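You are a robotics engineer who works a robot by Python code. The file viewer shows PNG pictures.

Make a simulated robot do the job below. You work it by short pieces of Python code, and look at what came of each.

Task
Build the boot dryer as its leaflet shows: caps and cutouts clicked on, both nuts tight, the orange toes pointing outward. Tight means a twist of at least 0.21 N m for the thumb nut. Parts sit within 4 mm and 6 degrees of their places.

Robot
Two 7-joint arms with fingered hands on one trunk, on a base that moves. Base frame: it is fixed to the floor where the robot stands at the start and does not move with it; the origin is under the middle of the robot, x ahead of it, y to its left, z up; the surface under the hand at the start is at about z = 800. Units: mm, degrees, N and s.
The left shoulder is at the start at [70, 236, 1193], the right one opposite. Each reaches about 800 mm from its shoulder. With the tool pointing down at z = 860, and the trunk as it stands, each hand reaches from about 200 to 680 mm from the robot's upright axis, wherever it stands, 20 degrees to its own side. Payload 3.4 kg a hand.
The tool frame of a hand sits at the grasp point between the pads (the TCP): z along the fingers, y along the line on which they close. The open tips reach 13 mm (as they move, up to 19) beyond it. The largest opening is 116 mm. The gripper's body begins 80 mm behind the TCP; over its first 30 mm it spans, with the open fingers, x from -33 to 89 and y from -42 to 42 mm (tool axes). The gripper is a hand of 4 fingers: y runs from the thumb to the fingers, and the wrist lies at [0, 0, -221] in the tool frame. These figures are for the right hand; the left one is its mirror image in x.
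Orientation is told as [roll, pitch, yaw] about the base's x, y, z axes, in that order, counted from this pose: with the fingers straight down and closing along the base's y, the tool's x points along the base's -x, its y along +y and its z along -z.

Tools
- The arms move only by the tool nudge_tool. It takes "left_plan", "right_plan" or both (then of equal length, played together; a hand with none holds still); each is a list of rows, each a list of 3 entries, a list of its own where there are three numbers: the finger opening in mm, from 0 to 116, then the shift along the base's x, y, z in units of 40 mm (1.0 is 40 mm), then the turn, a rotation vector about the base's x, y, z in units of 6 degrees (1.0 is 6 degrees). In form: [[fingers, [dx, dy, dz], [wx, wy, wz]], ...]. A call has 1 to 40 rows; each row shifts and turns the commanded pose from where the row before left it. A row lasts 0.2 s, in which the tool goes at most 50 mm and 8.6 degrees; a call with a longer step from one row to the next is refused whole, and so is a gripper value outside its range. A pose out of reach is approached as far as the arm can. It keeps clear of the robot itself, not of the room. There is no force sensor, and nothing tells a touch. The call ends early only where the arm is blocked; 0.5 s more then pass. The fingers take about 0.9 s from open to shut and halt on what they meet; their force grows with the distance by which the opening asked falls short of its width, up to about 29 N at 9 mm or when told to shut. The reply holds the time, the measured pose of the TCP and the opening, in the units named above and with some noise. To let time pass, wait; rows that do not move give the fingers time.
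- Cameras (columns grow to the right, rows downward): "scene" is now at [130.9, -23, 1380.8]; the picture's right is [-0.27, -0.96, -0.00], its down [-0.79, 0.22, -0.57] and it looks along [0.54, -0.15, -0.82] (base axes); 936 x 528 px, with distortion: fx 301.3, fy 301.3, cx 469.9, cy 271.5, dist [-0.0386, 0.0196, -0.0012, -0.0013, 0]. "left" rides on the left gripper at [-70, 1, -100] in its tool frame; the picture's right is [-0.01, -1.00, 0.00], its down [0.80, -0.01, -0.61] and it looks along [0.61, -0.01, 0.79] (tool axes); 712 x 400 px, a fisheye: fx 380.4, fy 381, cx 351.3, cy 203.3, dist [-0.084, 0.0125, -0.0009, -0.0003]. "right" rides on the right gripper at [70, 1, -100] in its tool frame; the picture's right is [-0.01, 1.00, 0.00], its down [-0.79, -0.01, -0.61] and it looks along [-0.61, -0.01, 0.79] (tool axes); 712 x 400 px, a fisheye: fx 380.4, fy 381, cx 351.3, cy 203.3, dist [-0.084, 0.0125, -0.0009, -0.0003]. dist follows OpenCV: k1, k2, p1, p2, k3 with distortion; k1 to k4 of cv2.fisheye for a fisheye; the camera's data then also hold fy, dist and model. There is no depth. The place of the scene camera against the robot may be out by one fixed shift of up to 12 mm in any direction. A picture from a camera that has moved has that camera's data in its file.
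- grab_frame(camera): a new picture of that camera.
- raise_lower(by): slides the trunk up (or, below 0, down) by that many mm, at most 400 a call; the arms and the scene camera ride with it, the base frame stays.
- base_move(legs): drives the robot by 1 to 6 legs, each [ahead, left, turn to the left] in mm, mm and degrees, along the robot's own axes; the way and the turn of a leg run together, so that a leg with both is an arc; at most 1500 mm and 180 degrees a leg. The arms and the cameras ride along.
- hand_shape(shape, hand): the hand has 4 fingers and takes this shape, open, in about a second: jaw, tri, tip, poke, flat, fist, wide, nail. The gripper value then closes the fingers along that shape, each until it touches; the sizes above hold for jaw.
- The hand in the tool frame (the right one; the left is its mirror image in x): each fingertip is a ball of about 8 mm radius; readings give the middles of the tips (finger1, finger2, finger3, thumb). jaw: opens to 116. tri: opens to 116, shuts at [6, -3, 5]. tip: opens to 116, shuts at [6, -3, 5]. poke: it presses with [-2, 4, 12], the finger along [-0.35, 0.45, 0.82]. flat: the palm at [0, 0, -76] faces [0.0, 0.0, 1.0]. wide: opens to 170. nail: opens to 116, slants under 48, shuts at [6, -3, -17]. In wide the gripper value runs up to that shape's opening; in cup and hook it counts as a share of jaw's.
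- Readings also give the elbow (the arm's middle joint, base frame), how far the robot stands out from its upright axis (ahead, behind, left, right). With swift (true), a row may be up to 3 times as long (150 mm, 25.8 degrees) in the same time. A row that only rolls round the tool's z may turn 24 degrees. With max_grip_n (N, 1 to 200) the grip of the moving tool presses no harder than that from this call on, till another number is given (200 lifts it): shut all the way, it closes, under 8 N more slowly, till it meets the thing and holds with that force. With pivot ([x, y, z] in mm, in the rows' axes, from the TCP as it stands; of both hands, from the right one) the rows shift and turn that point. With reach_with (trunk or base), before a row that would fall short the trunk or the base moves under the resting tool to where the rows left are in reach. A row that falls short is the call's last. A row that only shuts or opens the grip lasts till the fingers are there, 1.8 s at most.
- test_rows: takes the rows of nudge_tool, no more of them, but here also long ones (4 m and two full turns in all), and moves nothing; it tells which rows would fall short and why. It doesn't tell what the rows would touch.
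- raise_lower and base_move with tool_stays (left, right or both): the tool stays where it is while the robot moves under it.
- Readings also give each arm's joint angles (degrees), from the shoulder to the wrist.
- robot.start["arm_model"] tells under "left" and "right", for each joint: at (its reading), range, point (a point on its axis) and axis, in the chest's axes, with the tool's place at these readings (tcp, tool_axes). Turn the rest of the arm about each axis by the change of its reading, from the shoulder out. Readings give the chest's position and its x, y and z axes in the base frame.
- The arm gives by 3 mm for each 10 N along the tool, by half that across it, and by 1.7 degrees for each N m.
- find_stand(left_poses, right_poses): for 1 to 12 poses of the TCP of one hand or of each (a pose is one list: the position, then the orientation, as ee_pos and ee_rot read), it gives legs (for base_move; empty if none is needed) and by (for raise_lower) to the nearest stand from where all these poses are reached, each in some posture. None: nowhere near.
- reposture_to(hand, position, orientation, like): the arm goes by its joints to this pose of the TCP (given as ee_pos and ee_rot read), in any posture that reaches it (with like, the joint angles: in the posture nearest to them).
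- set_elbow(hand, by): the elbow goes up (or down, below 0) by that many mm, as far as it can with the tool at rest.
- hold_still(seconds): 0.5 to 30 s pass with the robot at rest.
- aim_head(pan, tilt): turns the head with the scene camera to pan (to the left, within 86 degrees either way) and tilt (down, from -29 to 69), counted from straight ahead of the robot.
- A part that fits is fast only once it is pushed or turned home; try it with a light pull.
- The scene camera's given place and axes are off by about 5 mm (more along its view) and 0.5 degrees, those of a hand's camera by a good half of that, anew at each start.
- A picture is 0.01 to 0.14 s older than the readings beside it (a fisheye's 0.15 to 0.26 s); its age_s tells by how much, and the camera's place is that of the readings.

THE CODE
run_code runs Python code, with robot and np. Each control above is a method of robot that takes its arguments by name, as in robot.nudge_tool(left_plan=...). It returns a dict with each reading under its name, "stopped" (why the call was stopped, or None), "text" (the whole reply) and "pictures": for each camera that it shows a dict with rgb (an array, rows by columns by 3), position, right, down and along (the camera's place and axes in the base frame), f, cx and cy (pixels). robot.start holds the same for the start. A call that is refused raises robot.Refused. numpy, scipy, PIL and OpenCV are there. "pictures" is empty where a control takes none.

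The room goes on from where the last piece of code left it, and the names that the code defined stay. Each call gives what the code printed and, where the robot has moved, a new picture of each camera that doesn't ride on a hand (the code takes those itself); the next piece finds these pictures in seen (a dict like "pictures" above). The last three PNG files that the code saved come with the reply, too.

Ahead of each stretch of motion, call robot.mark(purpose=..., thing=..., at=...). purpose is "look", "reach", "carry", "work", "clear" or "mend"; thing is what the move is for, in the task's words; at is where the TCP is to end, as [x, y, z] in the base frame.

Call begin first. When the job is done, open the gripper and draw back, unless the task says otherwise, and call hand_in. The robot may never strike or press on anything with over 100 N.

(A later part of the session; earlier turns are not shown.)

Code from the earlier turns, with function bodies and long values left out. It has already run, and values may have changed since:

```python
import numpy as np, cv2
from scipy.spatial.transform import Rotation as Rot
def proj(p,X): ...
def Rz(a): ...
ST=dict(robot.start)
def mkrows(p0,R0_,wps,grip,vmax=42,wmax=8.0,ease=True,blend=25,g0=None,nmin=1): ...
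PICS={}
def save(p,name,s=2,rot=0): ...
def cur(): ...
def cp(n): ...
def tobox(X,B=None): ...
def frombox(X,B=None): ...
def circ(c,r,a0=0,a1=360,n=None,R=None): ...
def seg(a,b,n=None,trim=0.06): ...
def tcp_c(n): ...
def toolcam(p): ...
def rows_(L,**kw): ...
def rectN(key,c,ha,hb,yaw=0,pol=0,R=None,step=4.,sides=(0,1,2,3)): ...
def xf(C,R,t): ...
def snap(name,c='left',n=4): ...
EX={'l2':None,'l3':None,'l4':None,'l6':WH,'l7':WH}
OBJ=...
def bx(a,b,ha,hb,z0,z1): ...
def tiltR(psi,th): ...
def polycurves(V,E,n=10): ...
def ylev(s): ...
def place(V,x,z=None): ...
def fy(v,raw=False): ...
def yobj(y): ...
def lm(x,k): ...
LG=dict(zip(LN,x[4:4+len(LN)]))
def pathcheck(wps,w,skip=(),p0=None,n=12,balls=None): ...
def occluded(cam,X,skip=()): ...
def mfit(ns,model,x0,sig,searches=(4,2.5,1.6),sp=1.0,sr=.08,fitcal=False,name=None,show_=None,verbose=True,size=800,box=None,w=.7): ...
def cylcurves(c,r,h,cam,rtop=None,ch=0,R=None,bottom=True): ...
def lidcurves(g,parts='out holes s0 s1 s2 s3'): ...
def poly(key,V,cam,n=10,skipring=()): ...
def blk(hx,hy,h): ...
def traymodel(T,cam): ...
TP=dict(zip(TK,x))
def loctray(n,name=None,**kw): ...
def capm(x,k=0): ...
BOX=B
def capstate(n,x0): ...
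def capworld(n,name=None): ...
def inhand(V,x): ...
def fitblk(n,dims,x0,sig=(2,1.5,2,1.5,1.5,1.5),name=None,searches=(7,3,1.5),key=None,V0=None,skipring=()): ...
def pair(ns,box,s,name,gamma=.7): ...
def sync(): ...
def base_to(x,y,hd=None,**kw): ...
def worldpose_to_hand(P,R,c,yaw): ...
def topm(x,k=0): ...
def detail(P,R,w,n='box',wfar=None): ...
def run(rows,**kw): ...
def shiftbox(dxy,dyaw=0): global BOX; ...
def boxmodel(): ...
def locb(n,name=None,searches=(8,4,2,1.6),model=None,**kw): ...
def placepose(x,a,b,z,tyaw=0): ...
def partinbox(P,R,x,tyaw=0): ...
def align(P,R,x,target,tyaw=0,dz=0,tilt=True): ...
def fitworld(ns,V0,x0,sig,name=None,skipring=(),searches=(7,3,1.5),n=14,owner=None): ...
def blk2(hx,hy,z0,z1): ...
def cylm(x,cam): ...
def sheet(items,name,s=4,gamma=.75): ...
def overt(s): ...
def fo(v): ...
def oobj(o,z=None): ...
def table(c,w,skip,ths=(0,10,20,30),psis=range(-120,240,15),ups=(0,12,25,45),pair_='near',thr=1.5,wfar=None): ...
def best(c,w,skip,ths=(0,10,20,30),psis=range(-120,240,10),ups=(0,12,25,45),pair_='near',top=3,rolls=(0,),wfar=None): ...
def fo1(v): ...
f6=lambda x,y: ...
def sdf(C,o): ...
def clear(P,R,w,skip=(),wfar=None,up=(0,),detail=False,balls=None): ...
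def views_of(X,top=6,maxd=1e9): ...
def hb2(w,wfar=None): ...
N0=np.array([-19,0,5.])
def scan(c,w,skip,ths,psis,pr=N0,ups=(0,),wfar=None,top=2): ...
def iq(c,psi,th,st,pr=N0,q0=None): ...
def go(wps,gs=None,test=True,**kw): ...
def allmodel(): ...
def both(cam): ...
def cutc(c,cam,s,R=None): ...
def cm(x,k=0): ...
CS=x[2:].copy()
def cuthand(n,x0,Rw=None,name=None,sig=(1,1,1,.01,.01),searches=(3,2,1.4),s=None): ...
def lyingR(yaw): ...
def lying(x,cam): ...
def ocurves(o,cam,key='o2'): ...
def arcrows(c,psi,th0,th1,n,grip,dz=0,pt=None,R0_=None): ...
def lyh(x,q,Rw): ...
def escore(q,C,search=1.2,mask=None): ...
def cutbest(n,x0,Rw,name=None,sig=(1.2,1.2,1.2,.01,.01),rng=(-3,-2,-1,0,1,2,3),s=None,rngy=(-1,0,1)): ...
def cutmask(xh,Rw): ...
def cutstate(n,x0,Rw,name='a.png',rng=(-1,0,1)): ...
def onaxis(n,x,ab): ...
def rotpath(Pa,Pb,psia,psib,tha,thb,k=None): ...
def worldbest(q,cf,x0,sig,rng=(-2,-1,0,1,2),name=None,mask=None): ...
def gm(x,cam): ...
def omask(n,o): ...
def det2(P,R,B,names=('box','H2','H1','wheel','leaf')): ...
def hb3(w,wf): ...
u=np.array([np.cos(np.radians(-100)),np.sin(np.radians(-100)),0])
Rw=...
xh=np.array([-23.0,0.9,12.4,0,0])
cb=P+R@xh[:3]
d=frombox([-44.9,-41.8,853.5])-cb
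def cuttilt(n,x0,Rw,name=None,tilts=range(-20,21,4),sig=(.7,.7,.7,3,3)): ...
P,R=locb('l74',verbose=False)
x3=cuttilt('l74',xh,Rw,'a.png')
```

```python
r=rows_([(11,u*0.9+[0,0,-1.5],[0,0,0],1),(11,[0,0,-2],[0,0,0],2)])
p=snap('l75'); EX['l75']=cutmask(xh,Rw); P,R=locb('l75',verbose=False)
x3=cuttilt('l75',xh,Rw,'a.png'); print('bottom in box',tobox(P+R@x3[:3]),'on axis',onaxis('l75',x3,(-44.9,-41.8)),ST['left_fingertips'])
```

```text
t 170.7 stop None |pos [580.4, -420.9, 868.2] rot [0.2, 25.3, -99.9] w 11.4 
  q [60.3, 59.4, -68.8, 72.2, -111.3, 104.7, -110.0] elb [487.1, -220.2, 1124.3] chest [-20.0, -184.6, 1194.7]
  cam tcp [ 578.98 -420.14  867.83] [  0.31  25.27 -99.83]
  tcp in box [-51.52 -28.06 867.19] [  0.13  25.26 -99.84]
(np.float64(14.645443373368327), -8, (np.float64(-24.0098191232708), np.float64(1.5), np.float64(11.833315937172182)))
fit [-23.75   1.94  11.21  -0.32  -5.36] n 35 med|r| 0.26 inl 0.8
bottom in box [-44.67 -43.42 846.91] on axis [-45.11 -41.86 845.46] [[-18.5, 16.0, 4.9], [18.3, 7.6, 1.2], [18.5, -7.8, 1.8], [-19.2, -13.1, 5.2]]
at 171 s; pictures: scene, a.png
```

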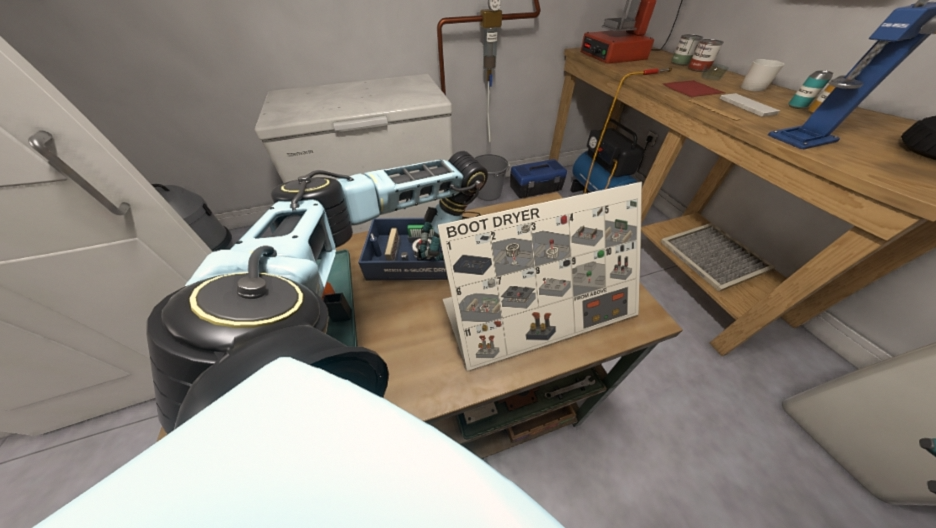

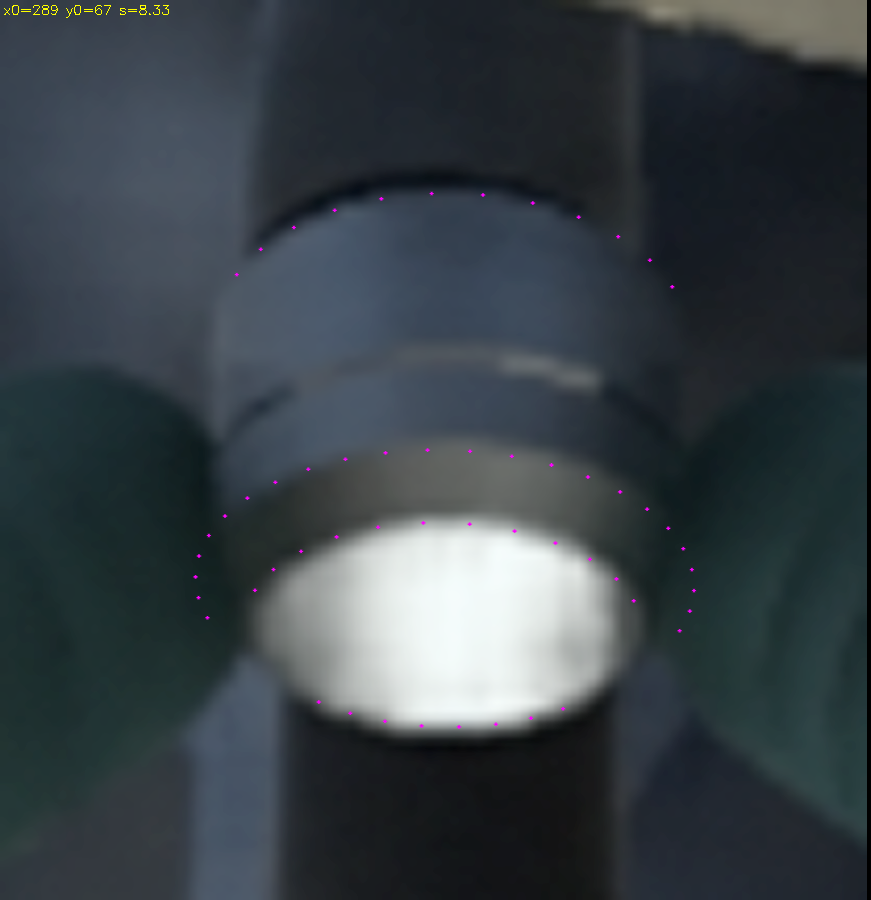

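```python
robot.mark(purpose='work',thing='cutout',at=[float(v) for v in cur()[0]-[0,0,4]])
r=rows_([(11,u*0.5+R[:,1]*0.5+[0,0,-2.2],[0,0,0],2)])
r=rows_([(4,[0,0,0],[0,0,0],1),(4,[0,0,-5.5],[0,0,0],3)],max_grip_n=20)
p=snap('l76'); EX['l76']=cutmask(xh,Rw); P,R=locb('l76',verbose=False)
x3=cuttilt('l76',xh-np.r_[Rw[:,2]*-2,0,0],Rw,'a.png',tilts=range(-8,9,2)); print('bottom in box',tobox(P+R@x3[:3]),'on axis',onaxis('l76',x3,(-44.9,-41.8)),ST['left_fingertips']); save(p,'b.png',2)
```

```text
t 171.6 stop None |pos [579.8, -422.2, 866.2] rot [0.2, 25.3, -99.9] w 11.5 
  q [60.2, 59.0, -68.9, 71.6, -111.5, 104.4, -110.2] elb [482.9, -223.3, 1122.7] chest [-20.1, -184.3, 1194.7]
  cam tcp [ 579.62 -420.08  864.27] [  0.25  25.34 -99.85]
t 172.9 stop None |pos [580.2, -420.7, 864.3] rot [0.3, 25.3, -99.8] w 11.5 
  q [60.1, 58.7, -69.0, 71.0, -111.6, 104.0, -110.3] elb [482.9, -223.8, 1120.9] chest [-19.8, -184.6, 1194.5]
  cam tcp [ 579.42 -420.29  862.94] [  0.29  25.26 -99.87]
  tcp in box [-50.94 -28.55 863.37] [  0.16  25.3  -99.84]
(np.float64(7.9185802743884866), -2, (np.float64(-21.405005309331735), np.float64(1.5), np.float64(10.46347276953006)))
fit [-21.52   2.23   9.04   0.64   0.31] n 42 med|r| 0.22 inl 0.88
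bottom in box [-44.15 -42.77 846.  ] on axis [-44.46 -41.68 845.03] [[-19.0, 16.6, 3.7], [19.0, 5.1, 0.6], [19.0, -4.7, 0.9], [-19.4, -11.9, 4.1]]
at 173 s; pictures: scene, a.png, b.png
```

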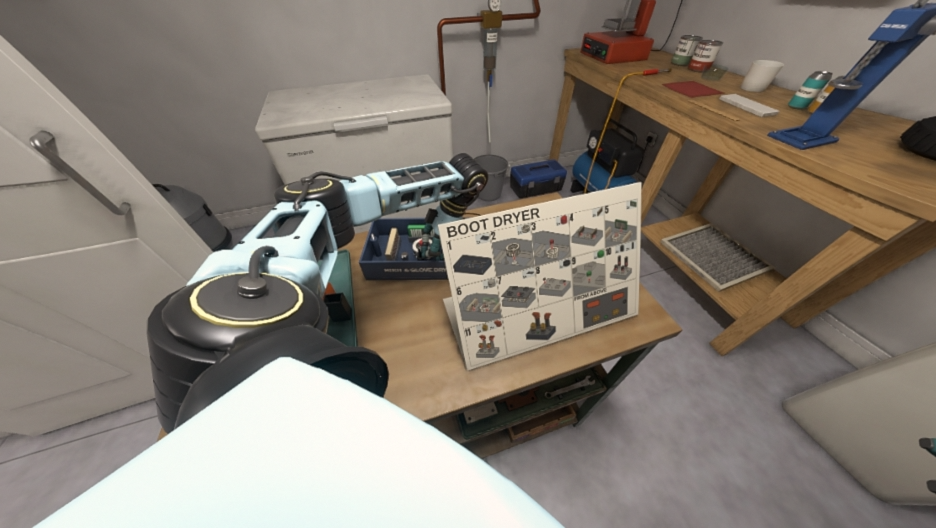

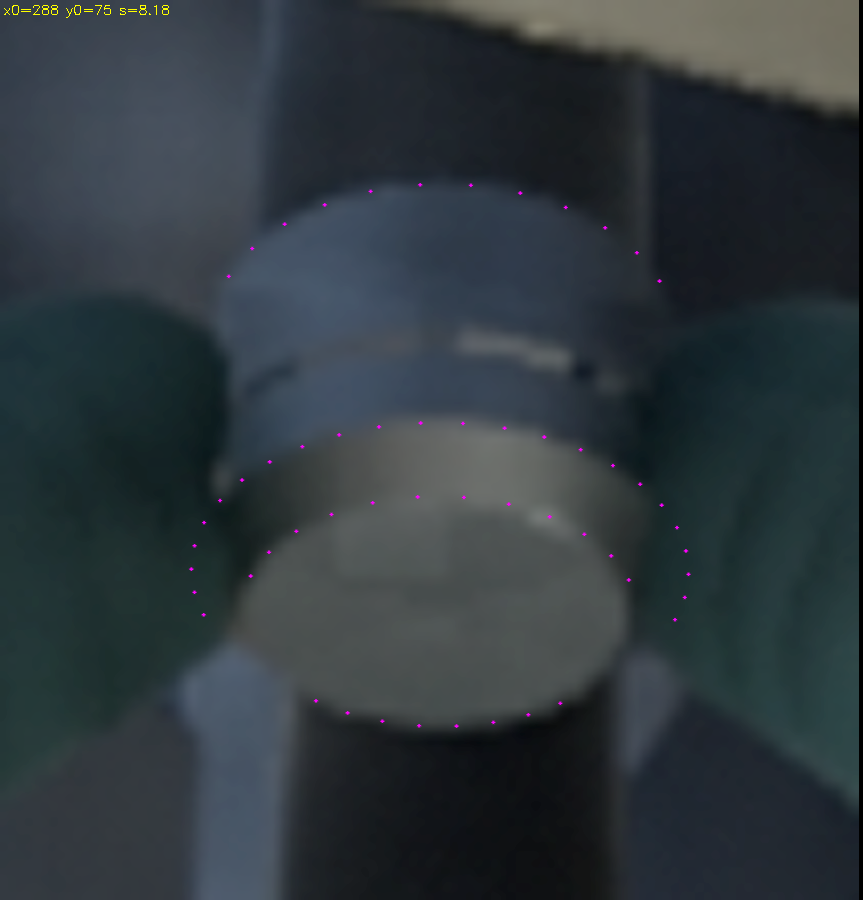

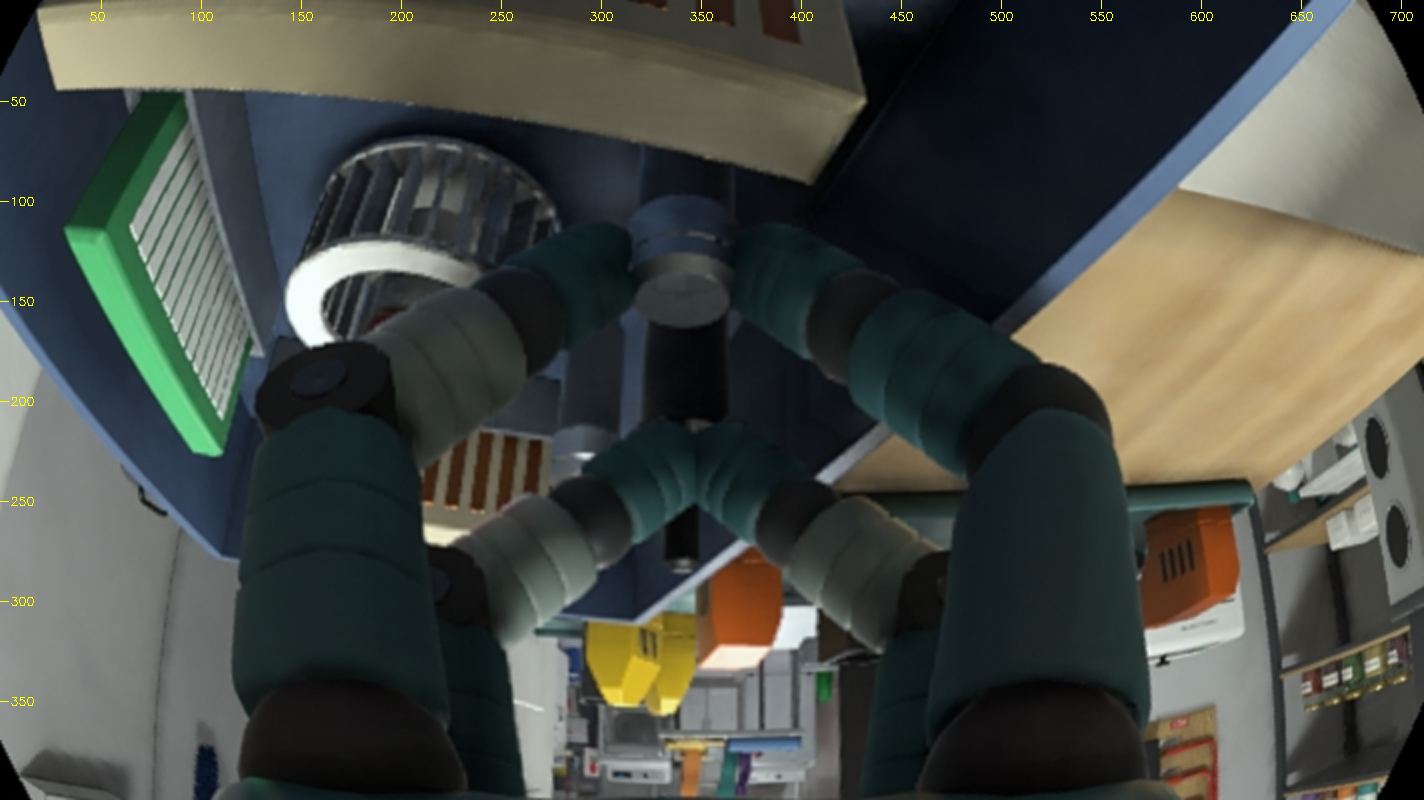

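```python
r=rows_([(4,[0,0,-1.2],[0,0,0],1),(4,[0,0,0],[0,0,0],1),(4,[0,0,5.4],[0,0,0],2),(4,[0,0,3.2],[0,0,0],2)])
p=snap('l77'); EX['l77']=cutmask(xh,Rw); P,R=locb('l77',verbose=False)
x4=cuttilt('l77',np.r_[x3[:3],0,0],Rw,'a.png',tilts=range(-4,5,2)); print('bottom in box',tobox(P+R@x4[:3]),'on axis',onaxis('l77',x4,(-44.9,-41.8)),ST['left_fingertips'])
```

```text
t 174.8 stop None |pos [582.2, -421.6, 865.4] rot [0.1, 25.5, -100.0] w 11.0 
  q [60.2, 59.2, -68.9, 71.8, -111.4, 104.5, -110.2] elb [483.3, -220.7, 1121.8] chest [-17.5, -185.4, 1195.1]
  cam tcp [ 580.67 -420.03  865.23] [   0.09   25.52 -100.04]
  tcp in box [-50.07 -28.08 864.39] [  -0.09   25.46 -100.04]
(np.float64(15.724357717554742), 0, (np.float64(-22.51533197694568), np.float64(1.6266970686867204), np.float64(9.044323047767374)))
fit [-22.39   1.39   9.38   0.44  -0.69] n 38 med|r| 0.18 inl 0.84
bottom in box [-43.99 -43.14 846.29] on axis [-44.43 -41.66 844.96] [[-18.8, 15.3, 3.2], [19.0, 5.1, 0.6], [19.0, -4.7, 0.9], [-18.8, -11.4, 4.4]]
at 175 s; pictures: scene, a.png
```

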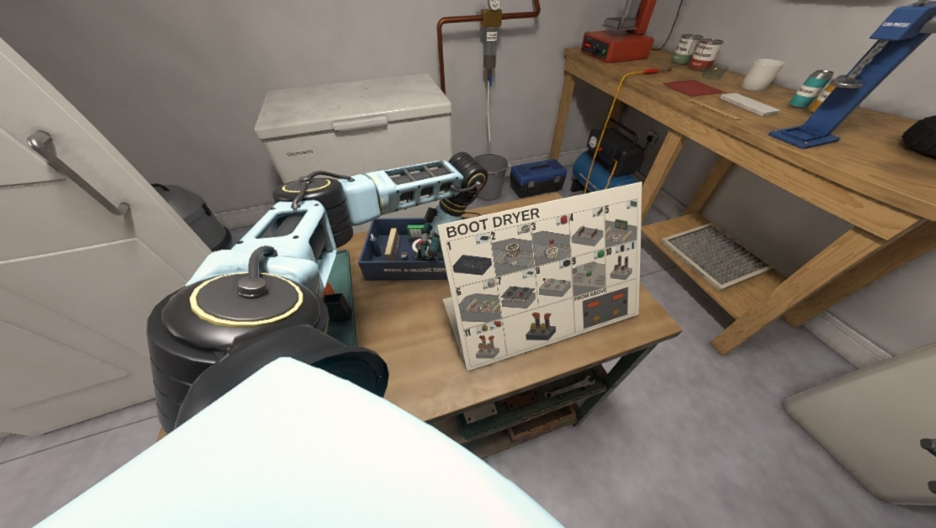

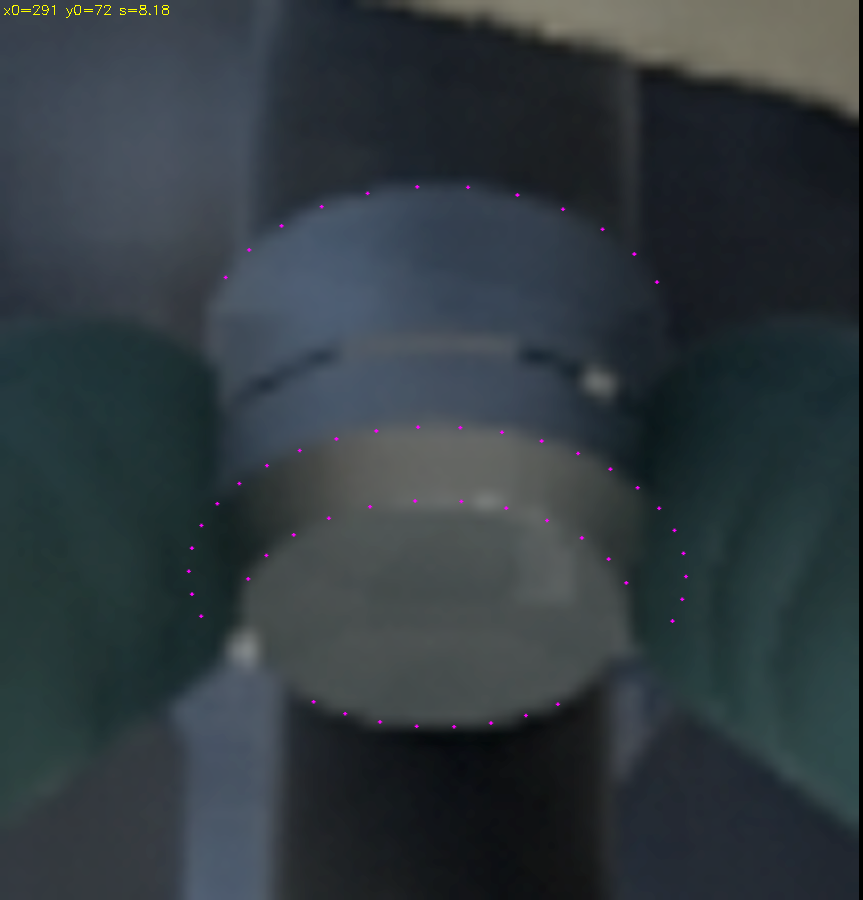

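```python
robot.mark(purpose='clear',thing='cutout',at=[float(v) for v in cur()[0]+[0,0,45]])
r=rows_([(21.5,[0,0,-1.2],[0,0,0],1),(21.5,[0,0,0],[0,0,0],2)],max_grip_n=200); print(ST['left_fingertips'])
p=snap('l78'); save(p,'a.png',2); OBJ['cutR']=[bx(-44.9,-41.8,9,9,844,857.5)]
print(LG)
def lidpt(a,b,z=0): return Rz(TP['lidw'])@[a,b,z]+np.array([TP['lidx'],TP['lidy'],TP['lidz']])
P0,R0_=cur()
for a in (-45.4,46.3):
    Pg=lidpt(a,-64,13.5); Rg=tiltR(TP['lidw']-90,0); print(Pg,clear(Pg,Rg,46,skip=('lid','floor'),balls=hb2(46),up=(0,20,40,60,80,100,120),detail=True))
    wps=[(P0+[2,-2,50],None),(np.array([610,-280,985]),tiltR(-60,8)),(np.array([600,-90,990]),tiltR(-20,0)),(Pg+[0,0,100],Rg),(Pg,Rg)]
    rows=mkrows(P0,R0_,wps,46,vmax=40); print(len(rows),robot.test_rows(left_plan=rows)['text'])
```

```text
t 176.1 stop None |pos [580.6, -420.5, 865.2] rot [0.0, 25.3, -99.9] w 19.7 
  q [60.3, 59.1, -68.8, 71.4, -111.4, 104.5, -110.4] elb [483.3, -223.6, 1119.4] chest [-18.5, -184.0, 1194.5]
  cam tcp [ 580.67 -419.92  866.4 ] [ -0.08  25.35 -99.89]
[[-19.1, 18.1, 5.2], [19.9, 9.9, 1.3], [18.3, -10.1, 1.4], [-18.3, -16.0, 2.8]]
{'A': np.float64(84.39334559706094), 'B': np.float64(144.6784679072493), 'z': np.float64(822.5), 'hb': np.float64(125.3825027950088), 'hr': np.float64(3.1316159280305955), 'ba': np.float64(-57.545334323546385), 'fa': np.float64(-45.42791832181769), 'fb': np.float64(63.99187044170791), 'ra': np.float64(46.34036490543734), 'rb': np.float64(64.03924105463727), 'sa': np.float64(14.602003693420968), 'sb': np.float64(21.927473664973476), 'sw': np.float64(0.03209955477295878), 'zs': np.float64(19.060037067509978)}
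[541.02 -11.7  836.98] [('t2', 14.2), ('t1', 43.1), ('o2', 58.5)]
19 left hand would fall short: row 15, 16 (row 15: joint 2 at its end (1 is at the shoulder); short by 34.0 mm and 3.0 degrees; another posture of the arm reaches the last pose; with reach_with the robot looks for a place from which the rows are in reach)
left fingertips at the last pose, as now bent (base frame): [[562.0, 1.0, 831.0], [523.0, -1.0, 834.0], [520.0, -20.0, 834.0], [557.0, -33.0, 833.0]]
[556.18  78.74 836.98] [('rim', 14.1), ('y1', 61.4), ('y2', 95.8)]
20 left hand would fall short: row 14, 15, 16, 17 (row 14: joint 2 at its end (1 is at the shoulder); short by 10.0 mm and 1.0 degrees; another posture of the arm reaches the last pose; with reach_with the robot looks for a place from which the rows are in reach)
left fingertips at the last pose, as now bent (base frame): [[577.0, 91.0, 831.0], [539.0, 90.0, 834.0], [535.0, 70.0, 834.0], [572.0, 58.0, 833.0]]
at 176 s; pictures: scene, a.png
```

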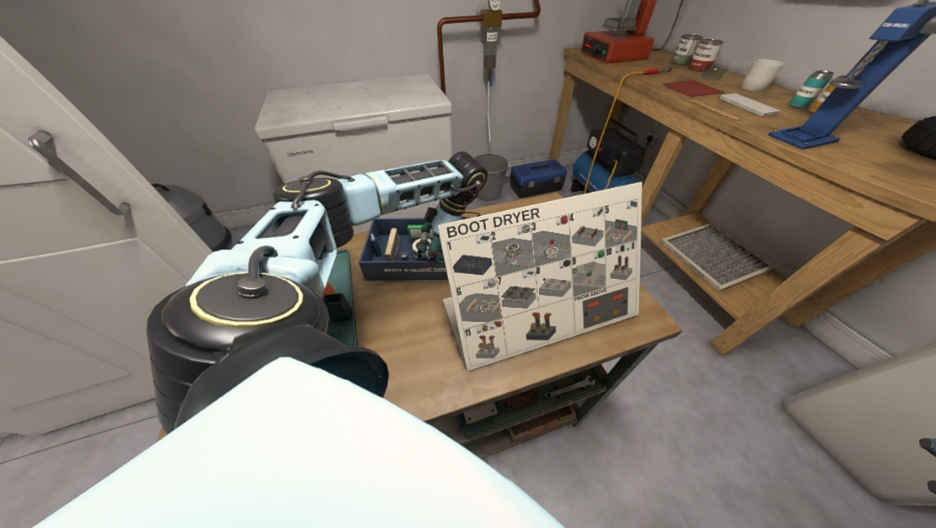

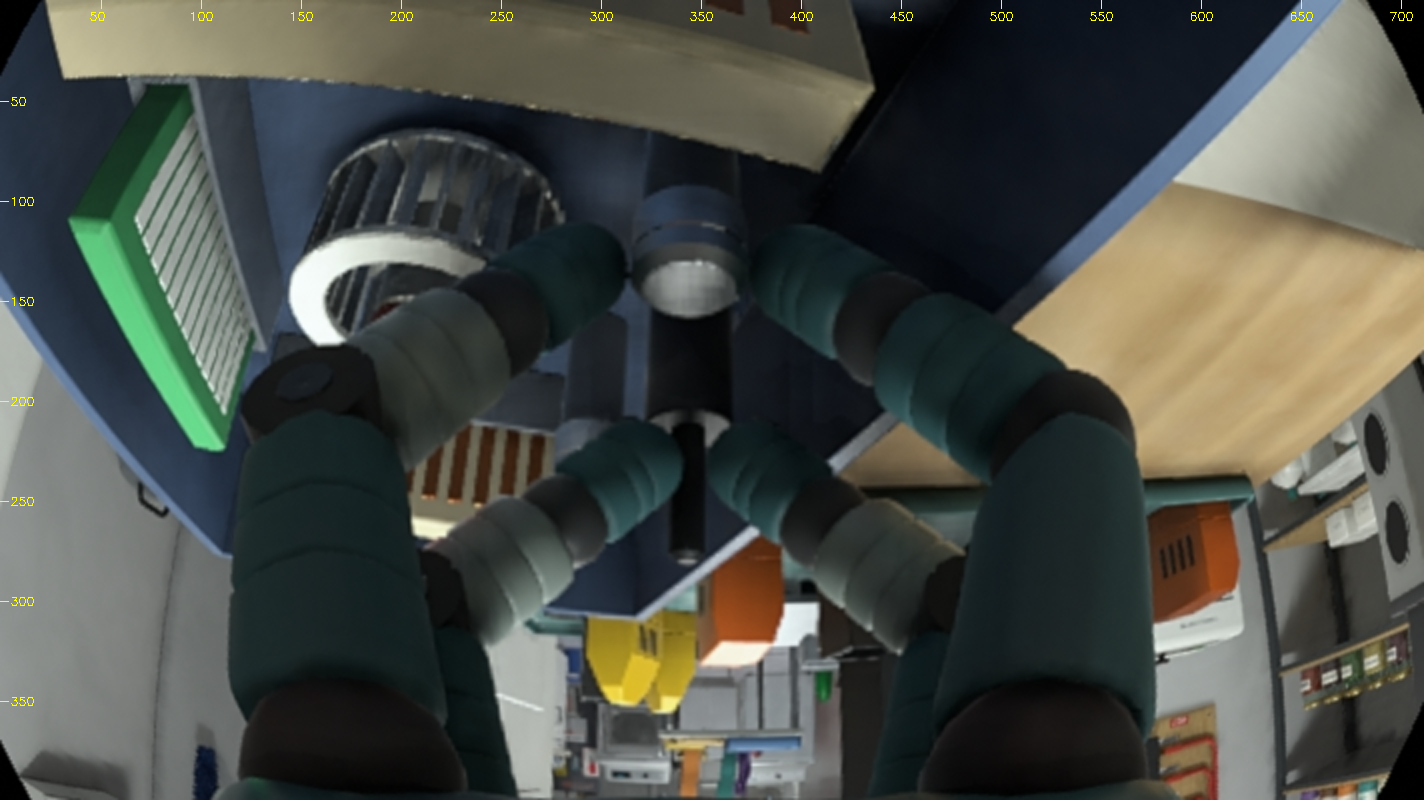

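```python
STM=(-10,-55); P0,R0_=cur()
Pg=lidpt(-45.4,-64,13.5); Rg=tiltR(TP['lidw']-90,0)
q=iq(Pg+Rg@N0+[0,0,150],-9.5,0,STM,q0=np.array([70,120,-80,120,-85,85,-50.])); q=iq(frombox([-45.4,-64,883]),-117,0,STM,q0=np.array([60,70,-70,50,-100,85,-130.]))
wps=[(P0+[0.6,-1.5,22],None),(P0+[3,-1,55],None),(np.array([600,-330,965]),tiltR(-70,12)),(np.array([600,-225,990]),tiltR(-40,0))]
print(pathcheck(wps,20,skip=('cutR',),balls=hb3(20,5)))
robot.mark(purpose='reach',thing='lid',at=[float(v) for v in Pg])
r=go(wps,gs=[(4,46)],vmax=30,blend=14)
if r is not None and not r['stopped']:
    base_to(*STM); p=snap('l79'); save(p,'a.png',2); print(ST['left_joint angles'],ST['left_elbow'],ST['left_fingertips'])
```

```text
[560. -15. 982.] -9.5 0 (-10, -55) q [ 75. 143. -82. 128. -82.  82. -45.] err 0.0 elbow [ 341.  215. 1247.] wrist [ 541.  -12. 1208.]
[ 568. -456.  883.] -117 0 (-10, -55) q [  70.   47.  -69.   56. -104.   87. -131.] err 0.0 elbow [ 475. -152. 1132.] wrist [ 577. -439. 1109.]
([('box', 1.0), ('wheel', 12.8), ('H2', 20.9)], array([ 581., -420.,  868.]))
t 179.1 stop None |pos [598.6, -229.7, 988.5] rot [0.0, 0.1, -40.0] w 45.7 
  q [61.5, 121.0, -70.6, 109.8, -78.4, 80.3, -70.4] elb [417.4, 15.4, 1257.2] chest [-19.1, -182.6, 1192.4]
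  rows 12 cam tcp [ 598.96 -228.02  988.86] [  0.26   0.19 -39.88]
  err [-1.04 -3.02 -1.14] q [61.5, 121.0, -70.6, 109.8, -78.4, 80.3, -70.4] elbow [417.4, 15.4, 1257.2]
base [-13.2, -56.8, -69.2] None chest [-12.1, -52.5, 1193.0] tcp [605.8 -98.1 989.9]
[61.6, 121.3, -70.6, 110.1, -78.4, 80.1, -70.4] [429.4, 144.8, 1254.6] [[-19.2, 31.2, 4.1], [19.5, 30.8, 5.4], [18.2, -30.4, 3.4], [-19.3, -30.9, 4.8]]
at 181 s; pictures: scene, a.png
```

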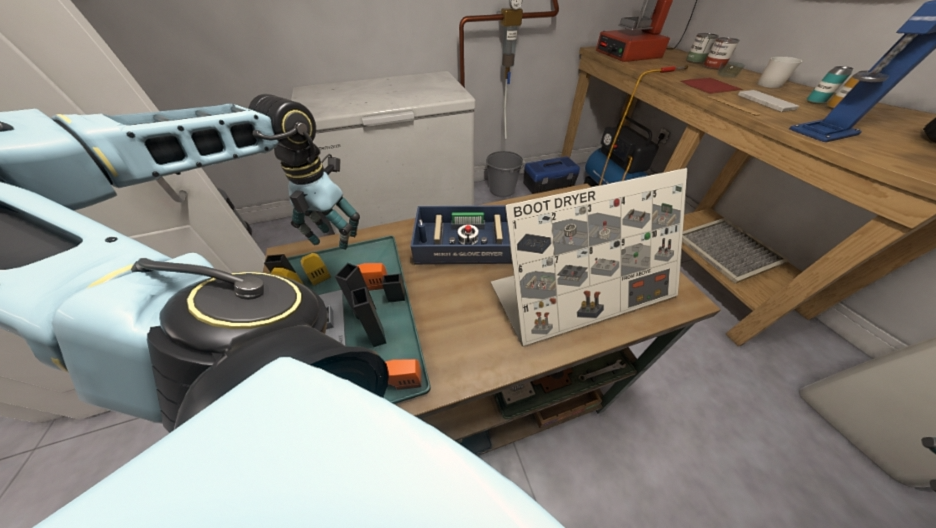

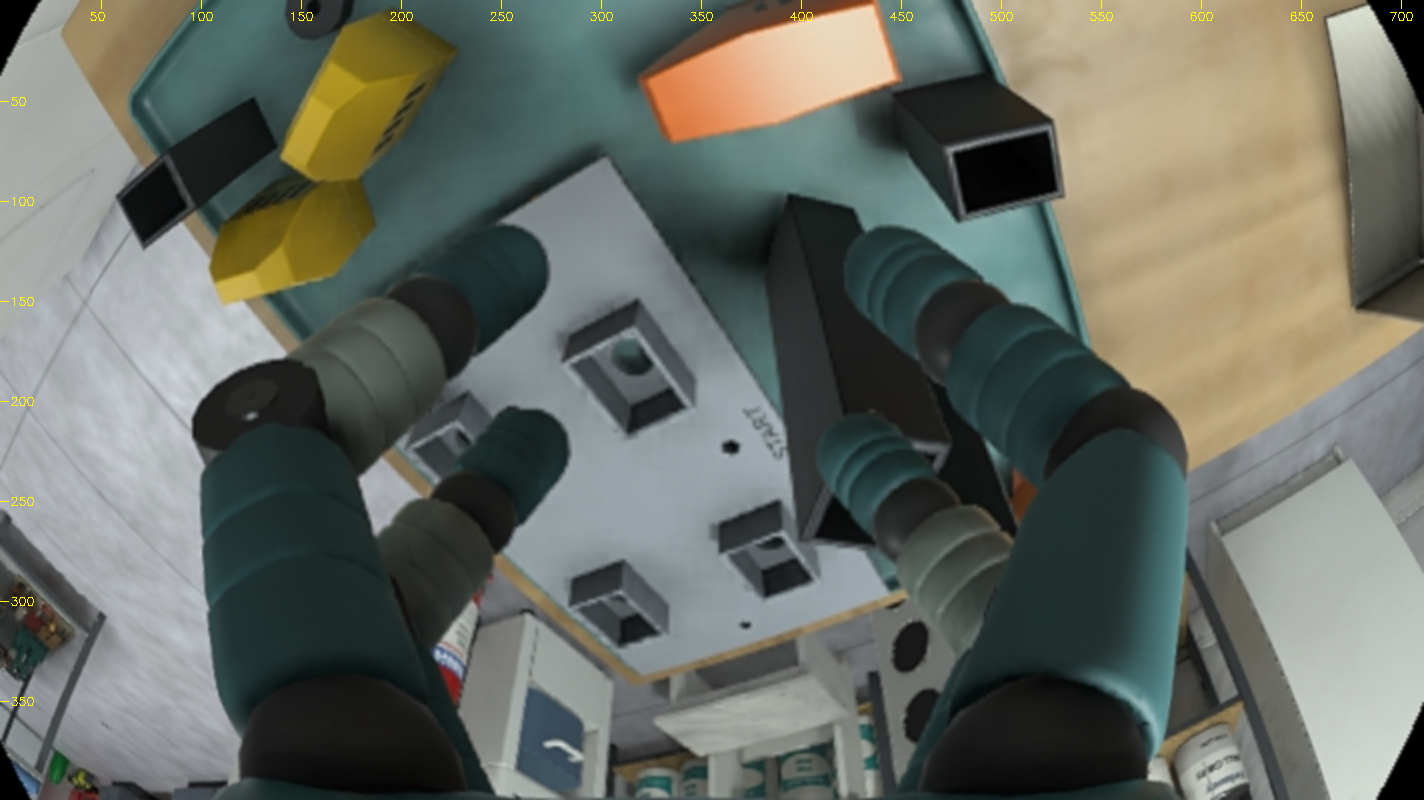

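```python
st=loctray('l79',searches=(8,4,2,1.6))
wps=[(np.array([575,-30,975]),tiltR(-18,0)),(Pg+[3,3,75],Rg),(Pg+[0,0,26],Rg)]
print(pathcheck(wps,46,p0=st,skip=('floor',),balls=hb2(46),n=20))
Rq=tiltR(BOX[3]-90,0); Pq=frombox([-45.4,-64,888.3])
carry=[(Pg+[0,8,175],Rg),(np.array([590,-150,1020]),tiltR(-45,0)),(np.array([600,-320,1010]),tiltR(-85,0)),(Pq+[20,-5,60],Rq),(Pq,Rq)]
rows=mkrows(*st,wps+[(Pg,None)]+carry,46,vmax=45); print(len(rows),robot.test_rows(left_plan=rows[:40])['text'])
```

```text
l79 [ 2.59 -2.12 -0.22 -0.14 -0.    0.08] n 561 med 0.25
  tcp [ 605.37 -101.08  988.93] [  0.06   0.09 -40.06]
([('lid', 11.1), ('t2', 14.2), ('t1', 43.1)], array([541., -12., 863.]))
26 every row is in reach
left fingertips at the last pose, as now bent (base frame): [[588.0, -486.0, 885.0], [605.0, -452.0, 884.0], [551.0, -424.0, 885.0], [533.0, -457.0, 884.0]]
at 181 s; pictures: scene
```

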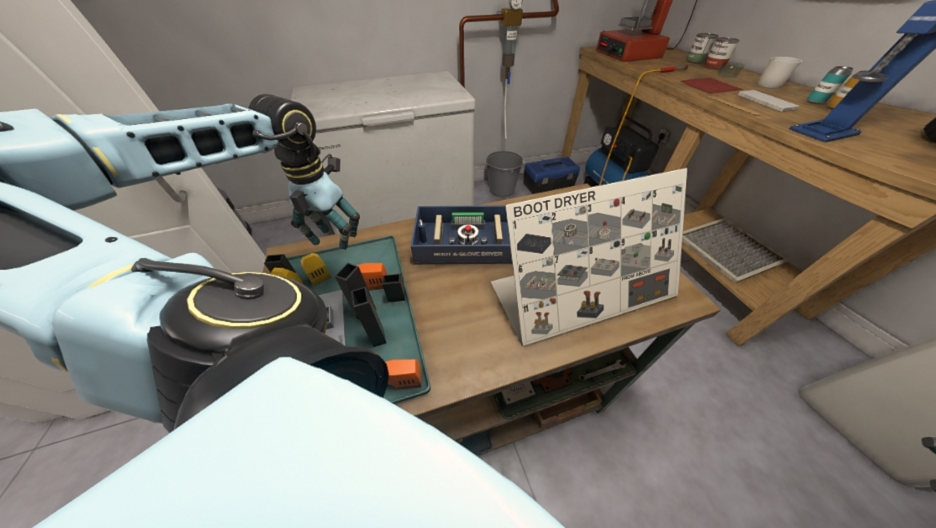

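```python
r=go(wps,vmax=32,start=st)
p=snap('l80'); save(p,'a.png',2); P,R=loctray('l80',name='b.png',searches=(8,4,2,1.6))
```

```text
t 183.0 stop None |pos [541.2, -10.2, 864.5] rot [0.2, -0.2, -9.7] w 45.7 
  q [61.7, 132.9, -100.4, 123.0, -90.4, 53.4, -41.8] elb [382.5, 181.2, 1268.3] chest [-12.5, -52.6, 1192.7]
  rows 8 cam tcp [541.6   -9.55 864.2 ] [ 0.16 -0.11 -9.61]
  err [0.58 2.15 1.22] q [61.7, 132.9, -100.4, 123.0, -90.4, 53.4, -41.8] elbow [382.5, 181.2, 1268.3]
l80 [ 0.19  0.99  0.12 -0.    0.01  0.04] n 231 med 0.35
  tcp [540.71  -9.64 864.7 ] [ 0.13 -0.11 -9.63]
at 183 s; pictures: scene, a.png, b.png
```

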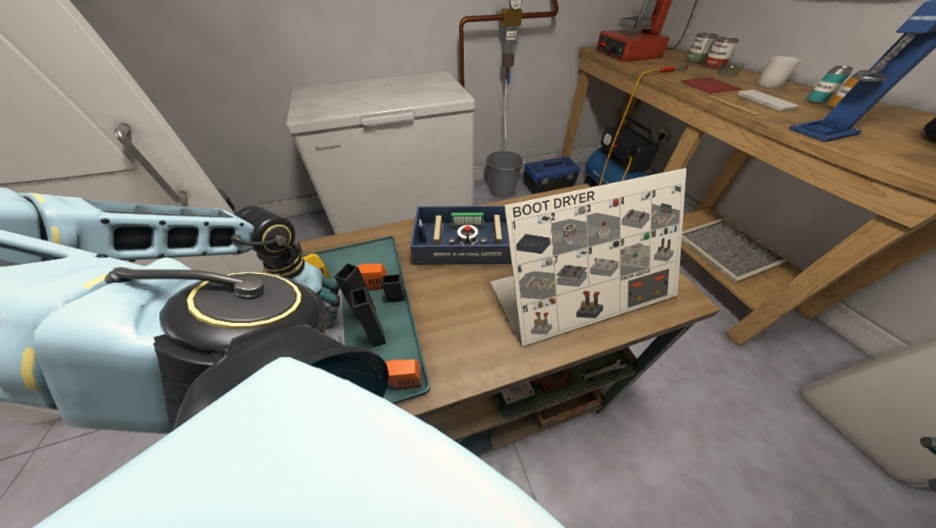

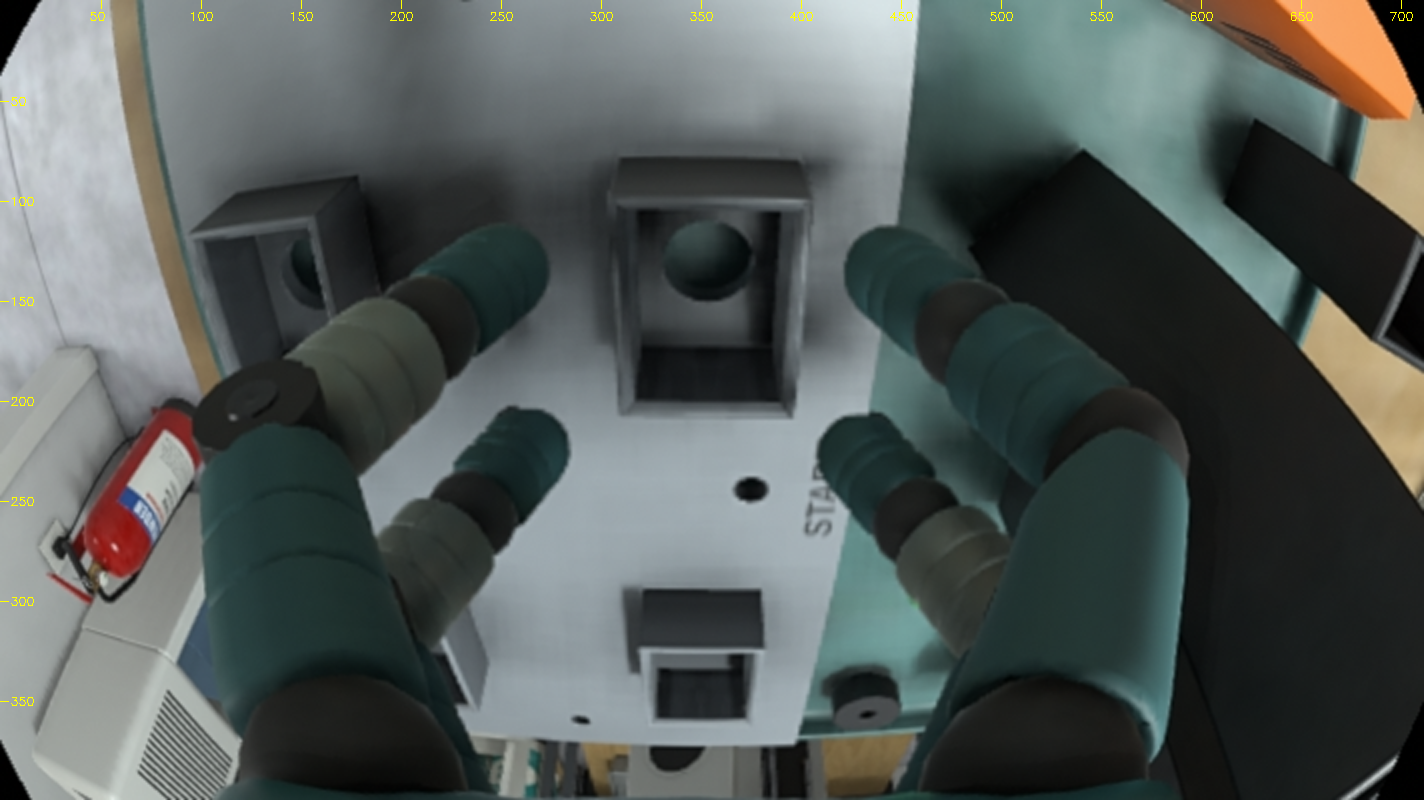

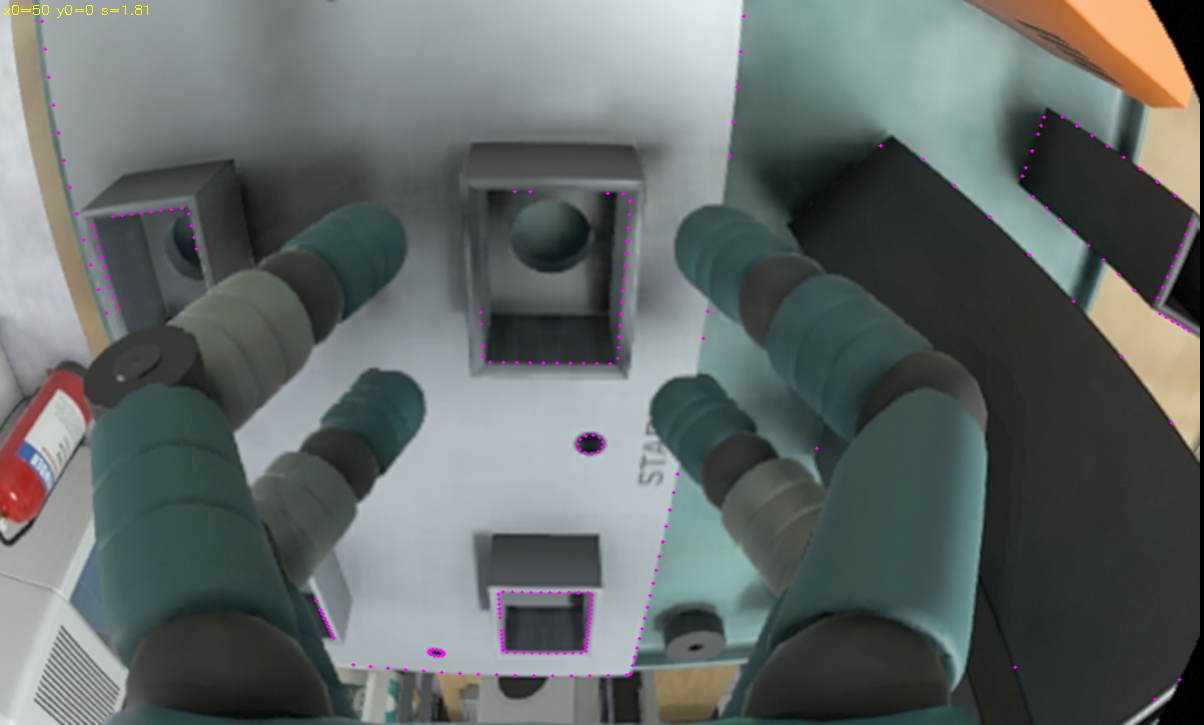

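```python
sheet([('l80',(295,70,415,215)),('l79',(272,140,360,225))],'a.png',s=9,gamma=.7)
LK=['A','B','hb','hr','ba','br','fa','fb','ra','rb','oa','ob','zs','ia','ib','zi']
LL=dict(A=84.4,B=144.7,hb=125.4,hr=3.13,ba=-57.55,br=3.6,fa=-45.4,fb=64,ra=46.3,rb=64,oa=17.3,ob=22.8,zs=21,ia=14.5,ib=20,zi=20)
def lid2(g,camL,socks=(0,1,2,3),inner=True,holes=True,out=True):
    "curves in the lid frame (z=0 on its top); camL: camera in that frame"
    C=[]
    if out: C+=rectN('lo',[0,0,0],g['A'],g['B'],step=8)
    if holes: C+=[(circ([0,g['hb'],0],g['hr'],n=12),1),(circ([0,-g['hb'],0],g['hr'],n=12),1),(circ([g['ba'],0,0],g['br'],n=14),1)]
    for i,(a,b) in enumerate([(g['fa'],g['fb']),(g['fa'],-g['fb']),(g['ra'],g['rb']),(g['ra'],-g['rb'])]):
        if i not in socks: continue
        a0,b0=[(-45.4,64),(-45.4,-64),(46.3,64),(46.3,-64)][i]; v=camL-[a0,b0,0]; oa,ob,zs=g['oa'],g['ob'],g['zs']
        vis={(1,0):v[0]>17.3,(-1,0):v[0]<-17.3,(0,1):v[1]>22.8,(0,-1):v[1]<-22.8}
        good={(1,0):v[0]>32,(-1,0):v[0]<-32,(0,1):v[1]>38,(0,-1):v[1]<-38}
        for (sa_,sb_),vv in vis.items():
            e0=np.array([a+sa_*oa-abs(sb_)*oa,b+sb_*ob-abs(sa_)*ob,0]); e1=np.array([a+sa_*oa+abs(sb_)*oa,b+sb_*ob+abs(sa_)*ob,0])
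            if good[(sa_,sb_)]: C.append(seg(e0,e1,n=10,trim=.1)); C.append(seg(e0+[0,0,zs],e1+[0,0,zs],n=10,trim=.1))
            elif not vv: C.append(seg(e0+[0,0,zs],e1+[0,0,zs],n=10,trim=.1))
        for sa_ in (1,-1):
            for sb_ in (1,-1):
                if good[(sa_,0)] or good[(0,sb_)]: C.append(seg([a+sa_*oa,b+sb_*ob,0],[a+sa_*oa,b+sb_*ob,zs],n=6,trim=.15))
        if inner: C+=rectN('si2',[a,b,g['zi']],g['ia'],g['ib'],pol=1,step=4)
    return C
def lidw(x,cam):
    g=dict(LL); g.update(zip(LK,x[4:])); Rl=Rz(x[3]); R0l=Rz(TP['lidw']); camL=R0l.T@(cam-[TP['lidx'],TP['lidy'],TP['lidz']])
    return [('lid',xf(lid2(g,camL),Rl,np.array(x[:3])))]
import time as _t; t0=_t.time()
rest={}
def lidall(x,cam):
    k=tuple(np.round(cam,1))
    if k not in rest: rest[k]=[m for m in traymodel(TP,cam) if m[0] in ('t1','t2','s1','s2')]
    return lidw(x,cam)+rest[k]
x0=[TP['lidx'],TP['lidy'],TP['lidz'],TP['lidw']]+[LL[k] for k in LK]
xL=mfit(['l64','l65','l79','l80'],lidall,x0,[.7,.7,.7,.2]+[.5]*len(LK),searches=(2.2,1.5),sp=1.8,name='b.png',show_=['l80'])
print(dict(zip(LK,xL[4:].round(2))),_t.time()-t0)
```

```text
a.png [   0 1080 1872]
l64 [ 3.12 -2.61 -0.75 -0.05  0.01  0.02] n 279 med 0.2
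l65 [-1.54 -1.19 -1.39  0.02  0.01 -0.  ] n 346 med 0.25
l79 [ 2.99 -1.78  0.17 -0.03 -0.06  0.04] n 580 med 0.22
l80 [0.37 0.87 0.47 0.07 0.03 0.07] n 358 med 0.25
x [485.89  43.62 823.2   80.52  84.44 144.35 125.26   3.28 -57.63   4.1  -45.7   63.63  45.71  63.44  17.35  23.04  21.07  14.48  20.35  20.81]
{'A': np.float64(84.44), 'B': np.float64(144.35), 'hb': np.float64(125.26), 'hr': np.float64(3.28), 'ba': np.float64(-57.63), 'br': np.float64(4.1), 'fa': np.float64(-45.7), 'fb': np.float64(63.63), 'ra': np.float64(45.71), 'rb': np.float64(63.44), 'oa': np.float64(17.35), 'ob': np.float64(23.04), 'zs': np.float64(21.07), 'ia': np.float64(14.48), 'ib': np.float64(20.35), 'zi': np.float64(20.81)} 11.259564399719238
at 183 s; pictures: a.png, b.png
```

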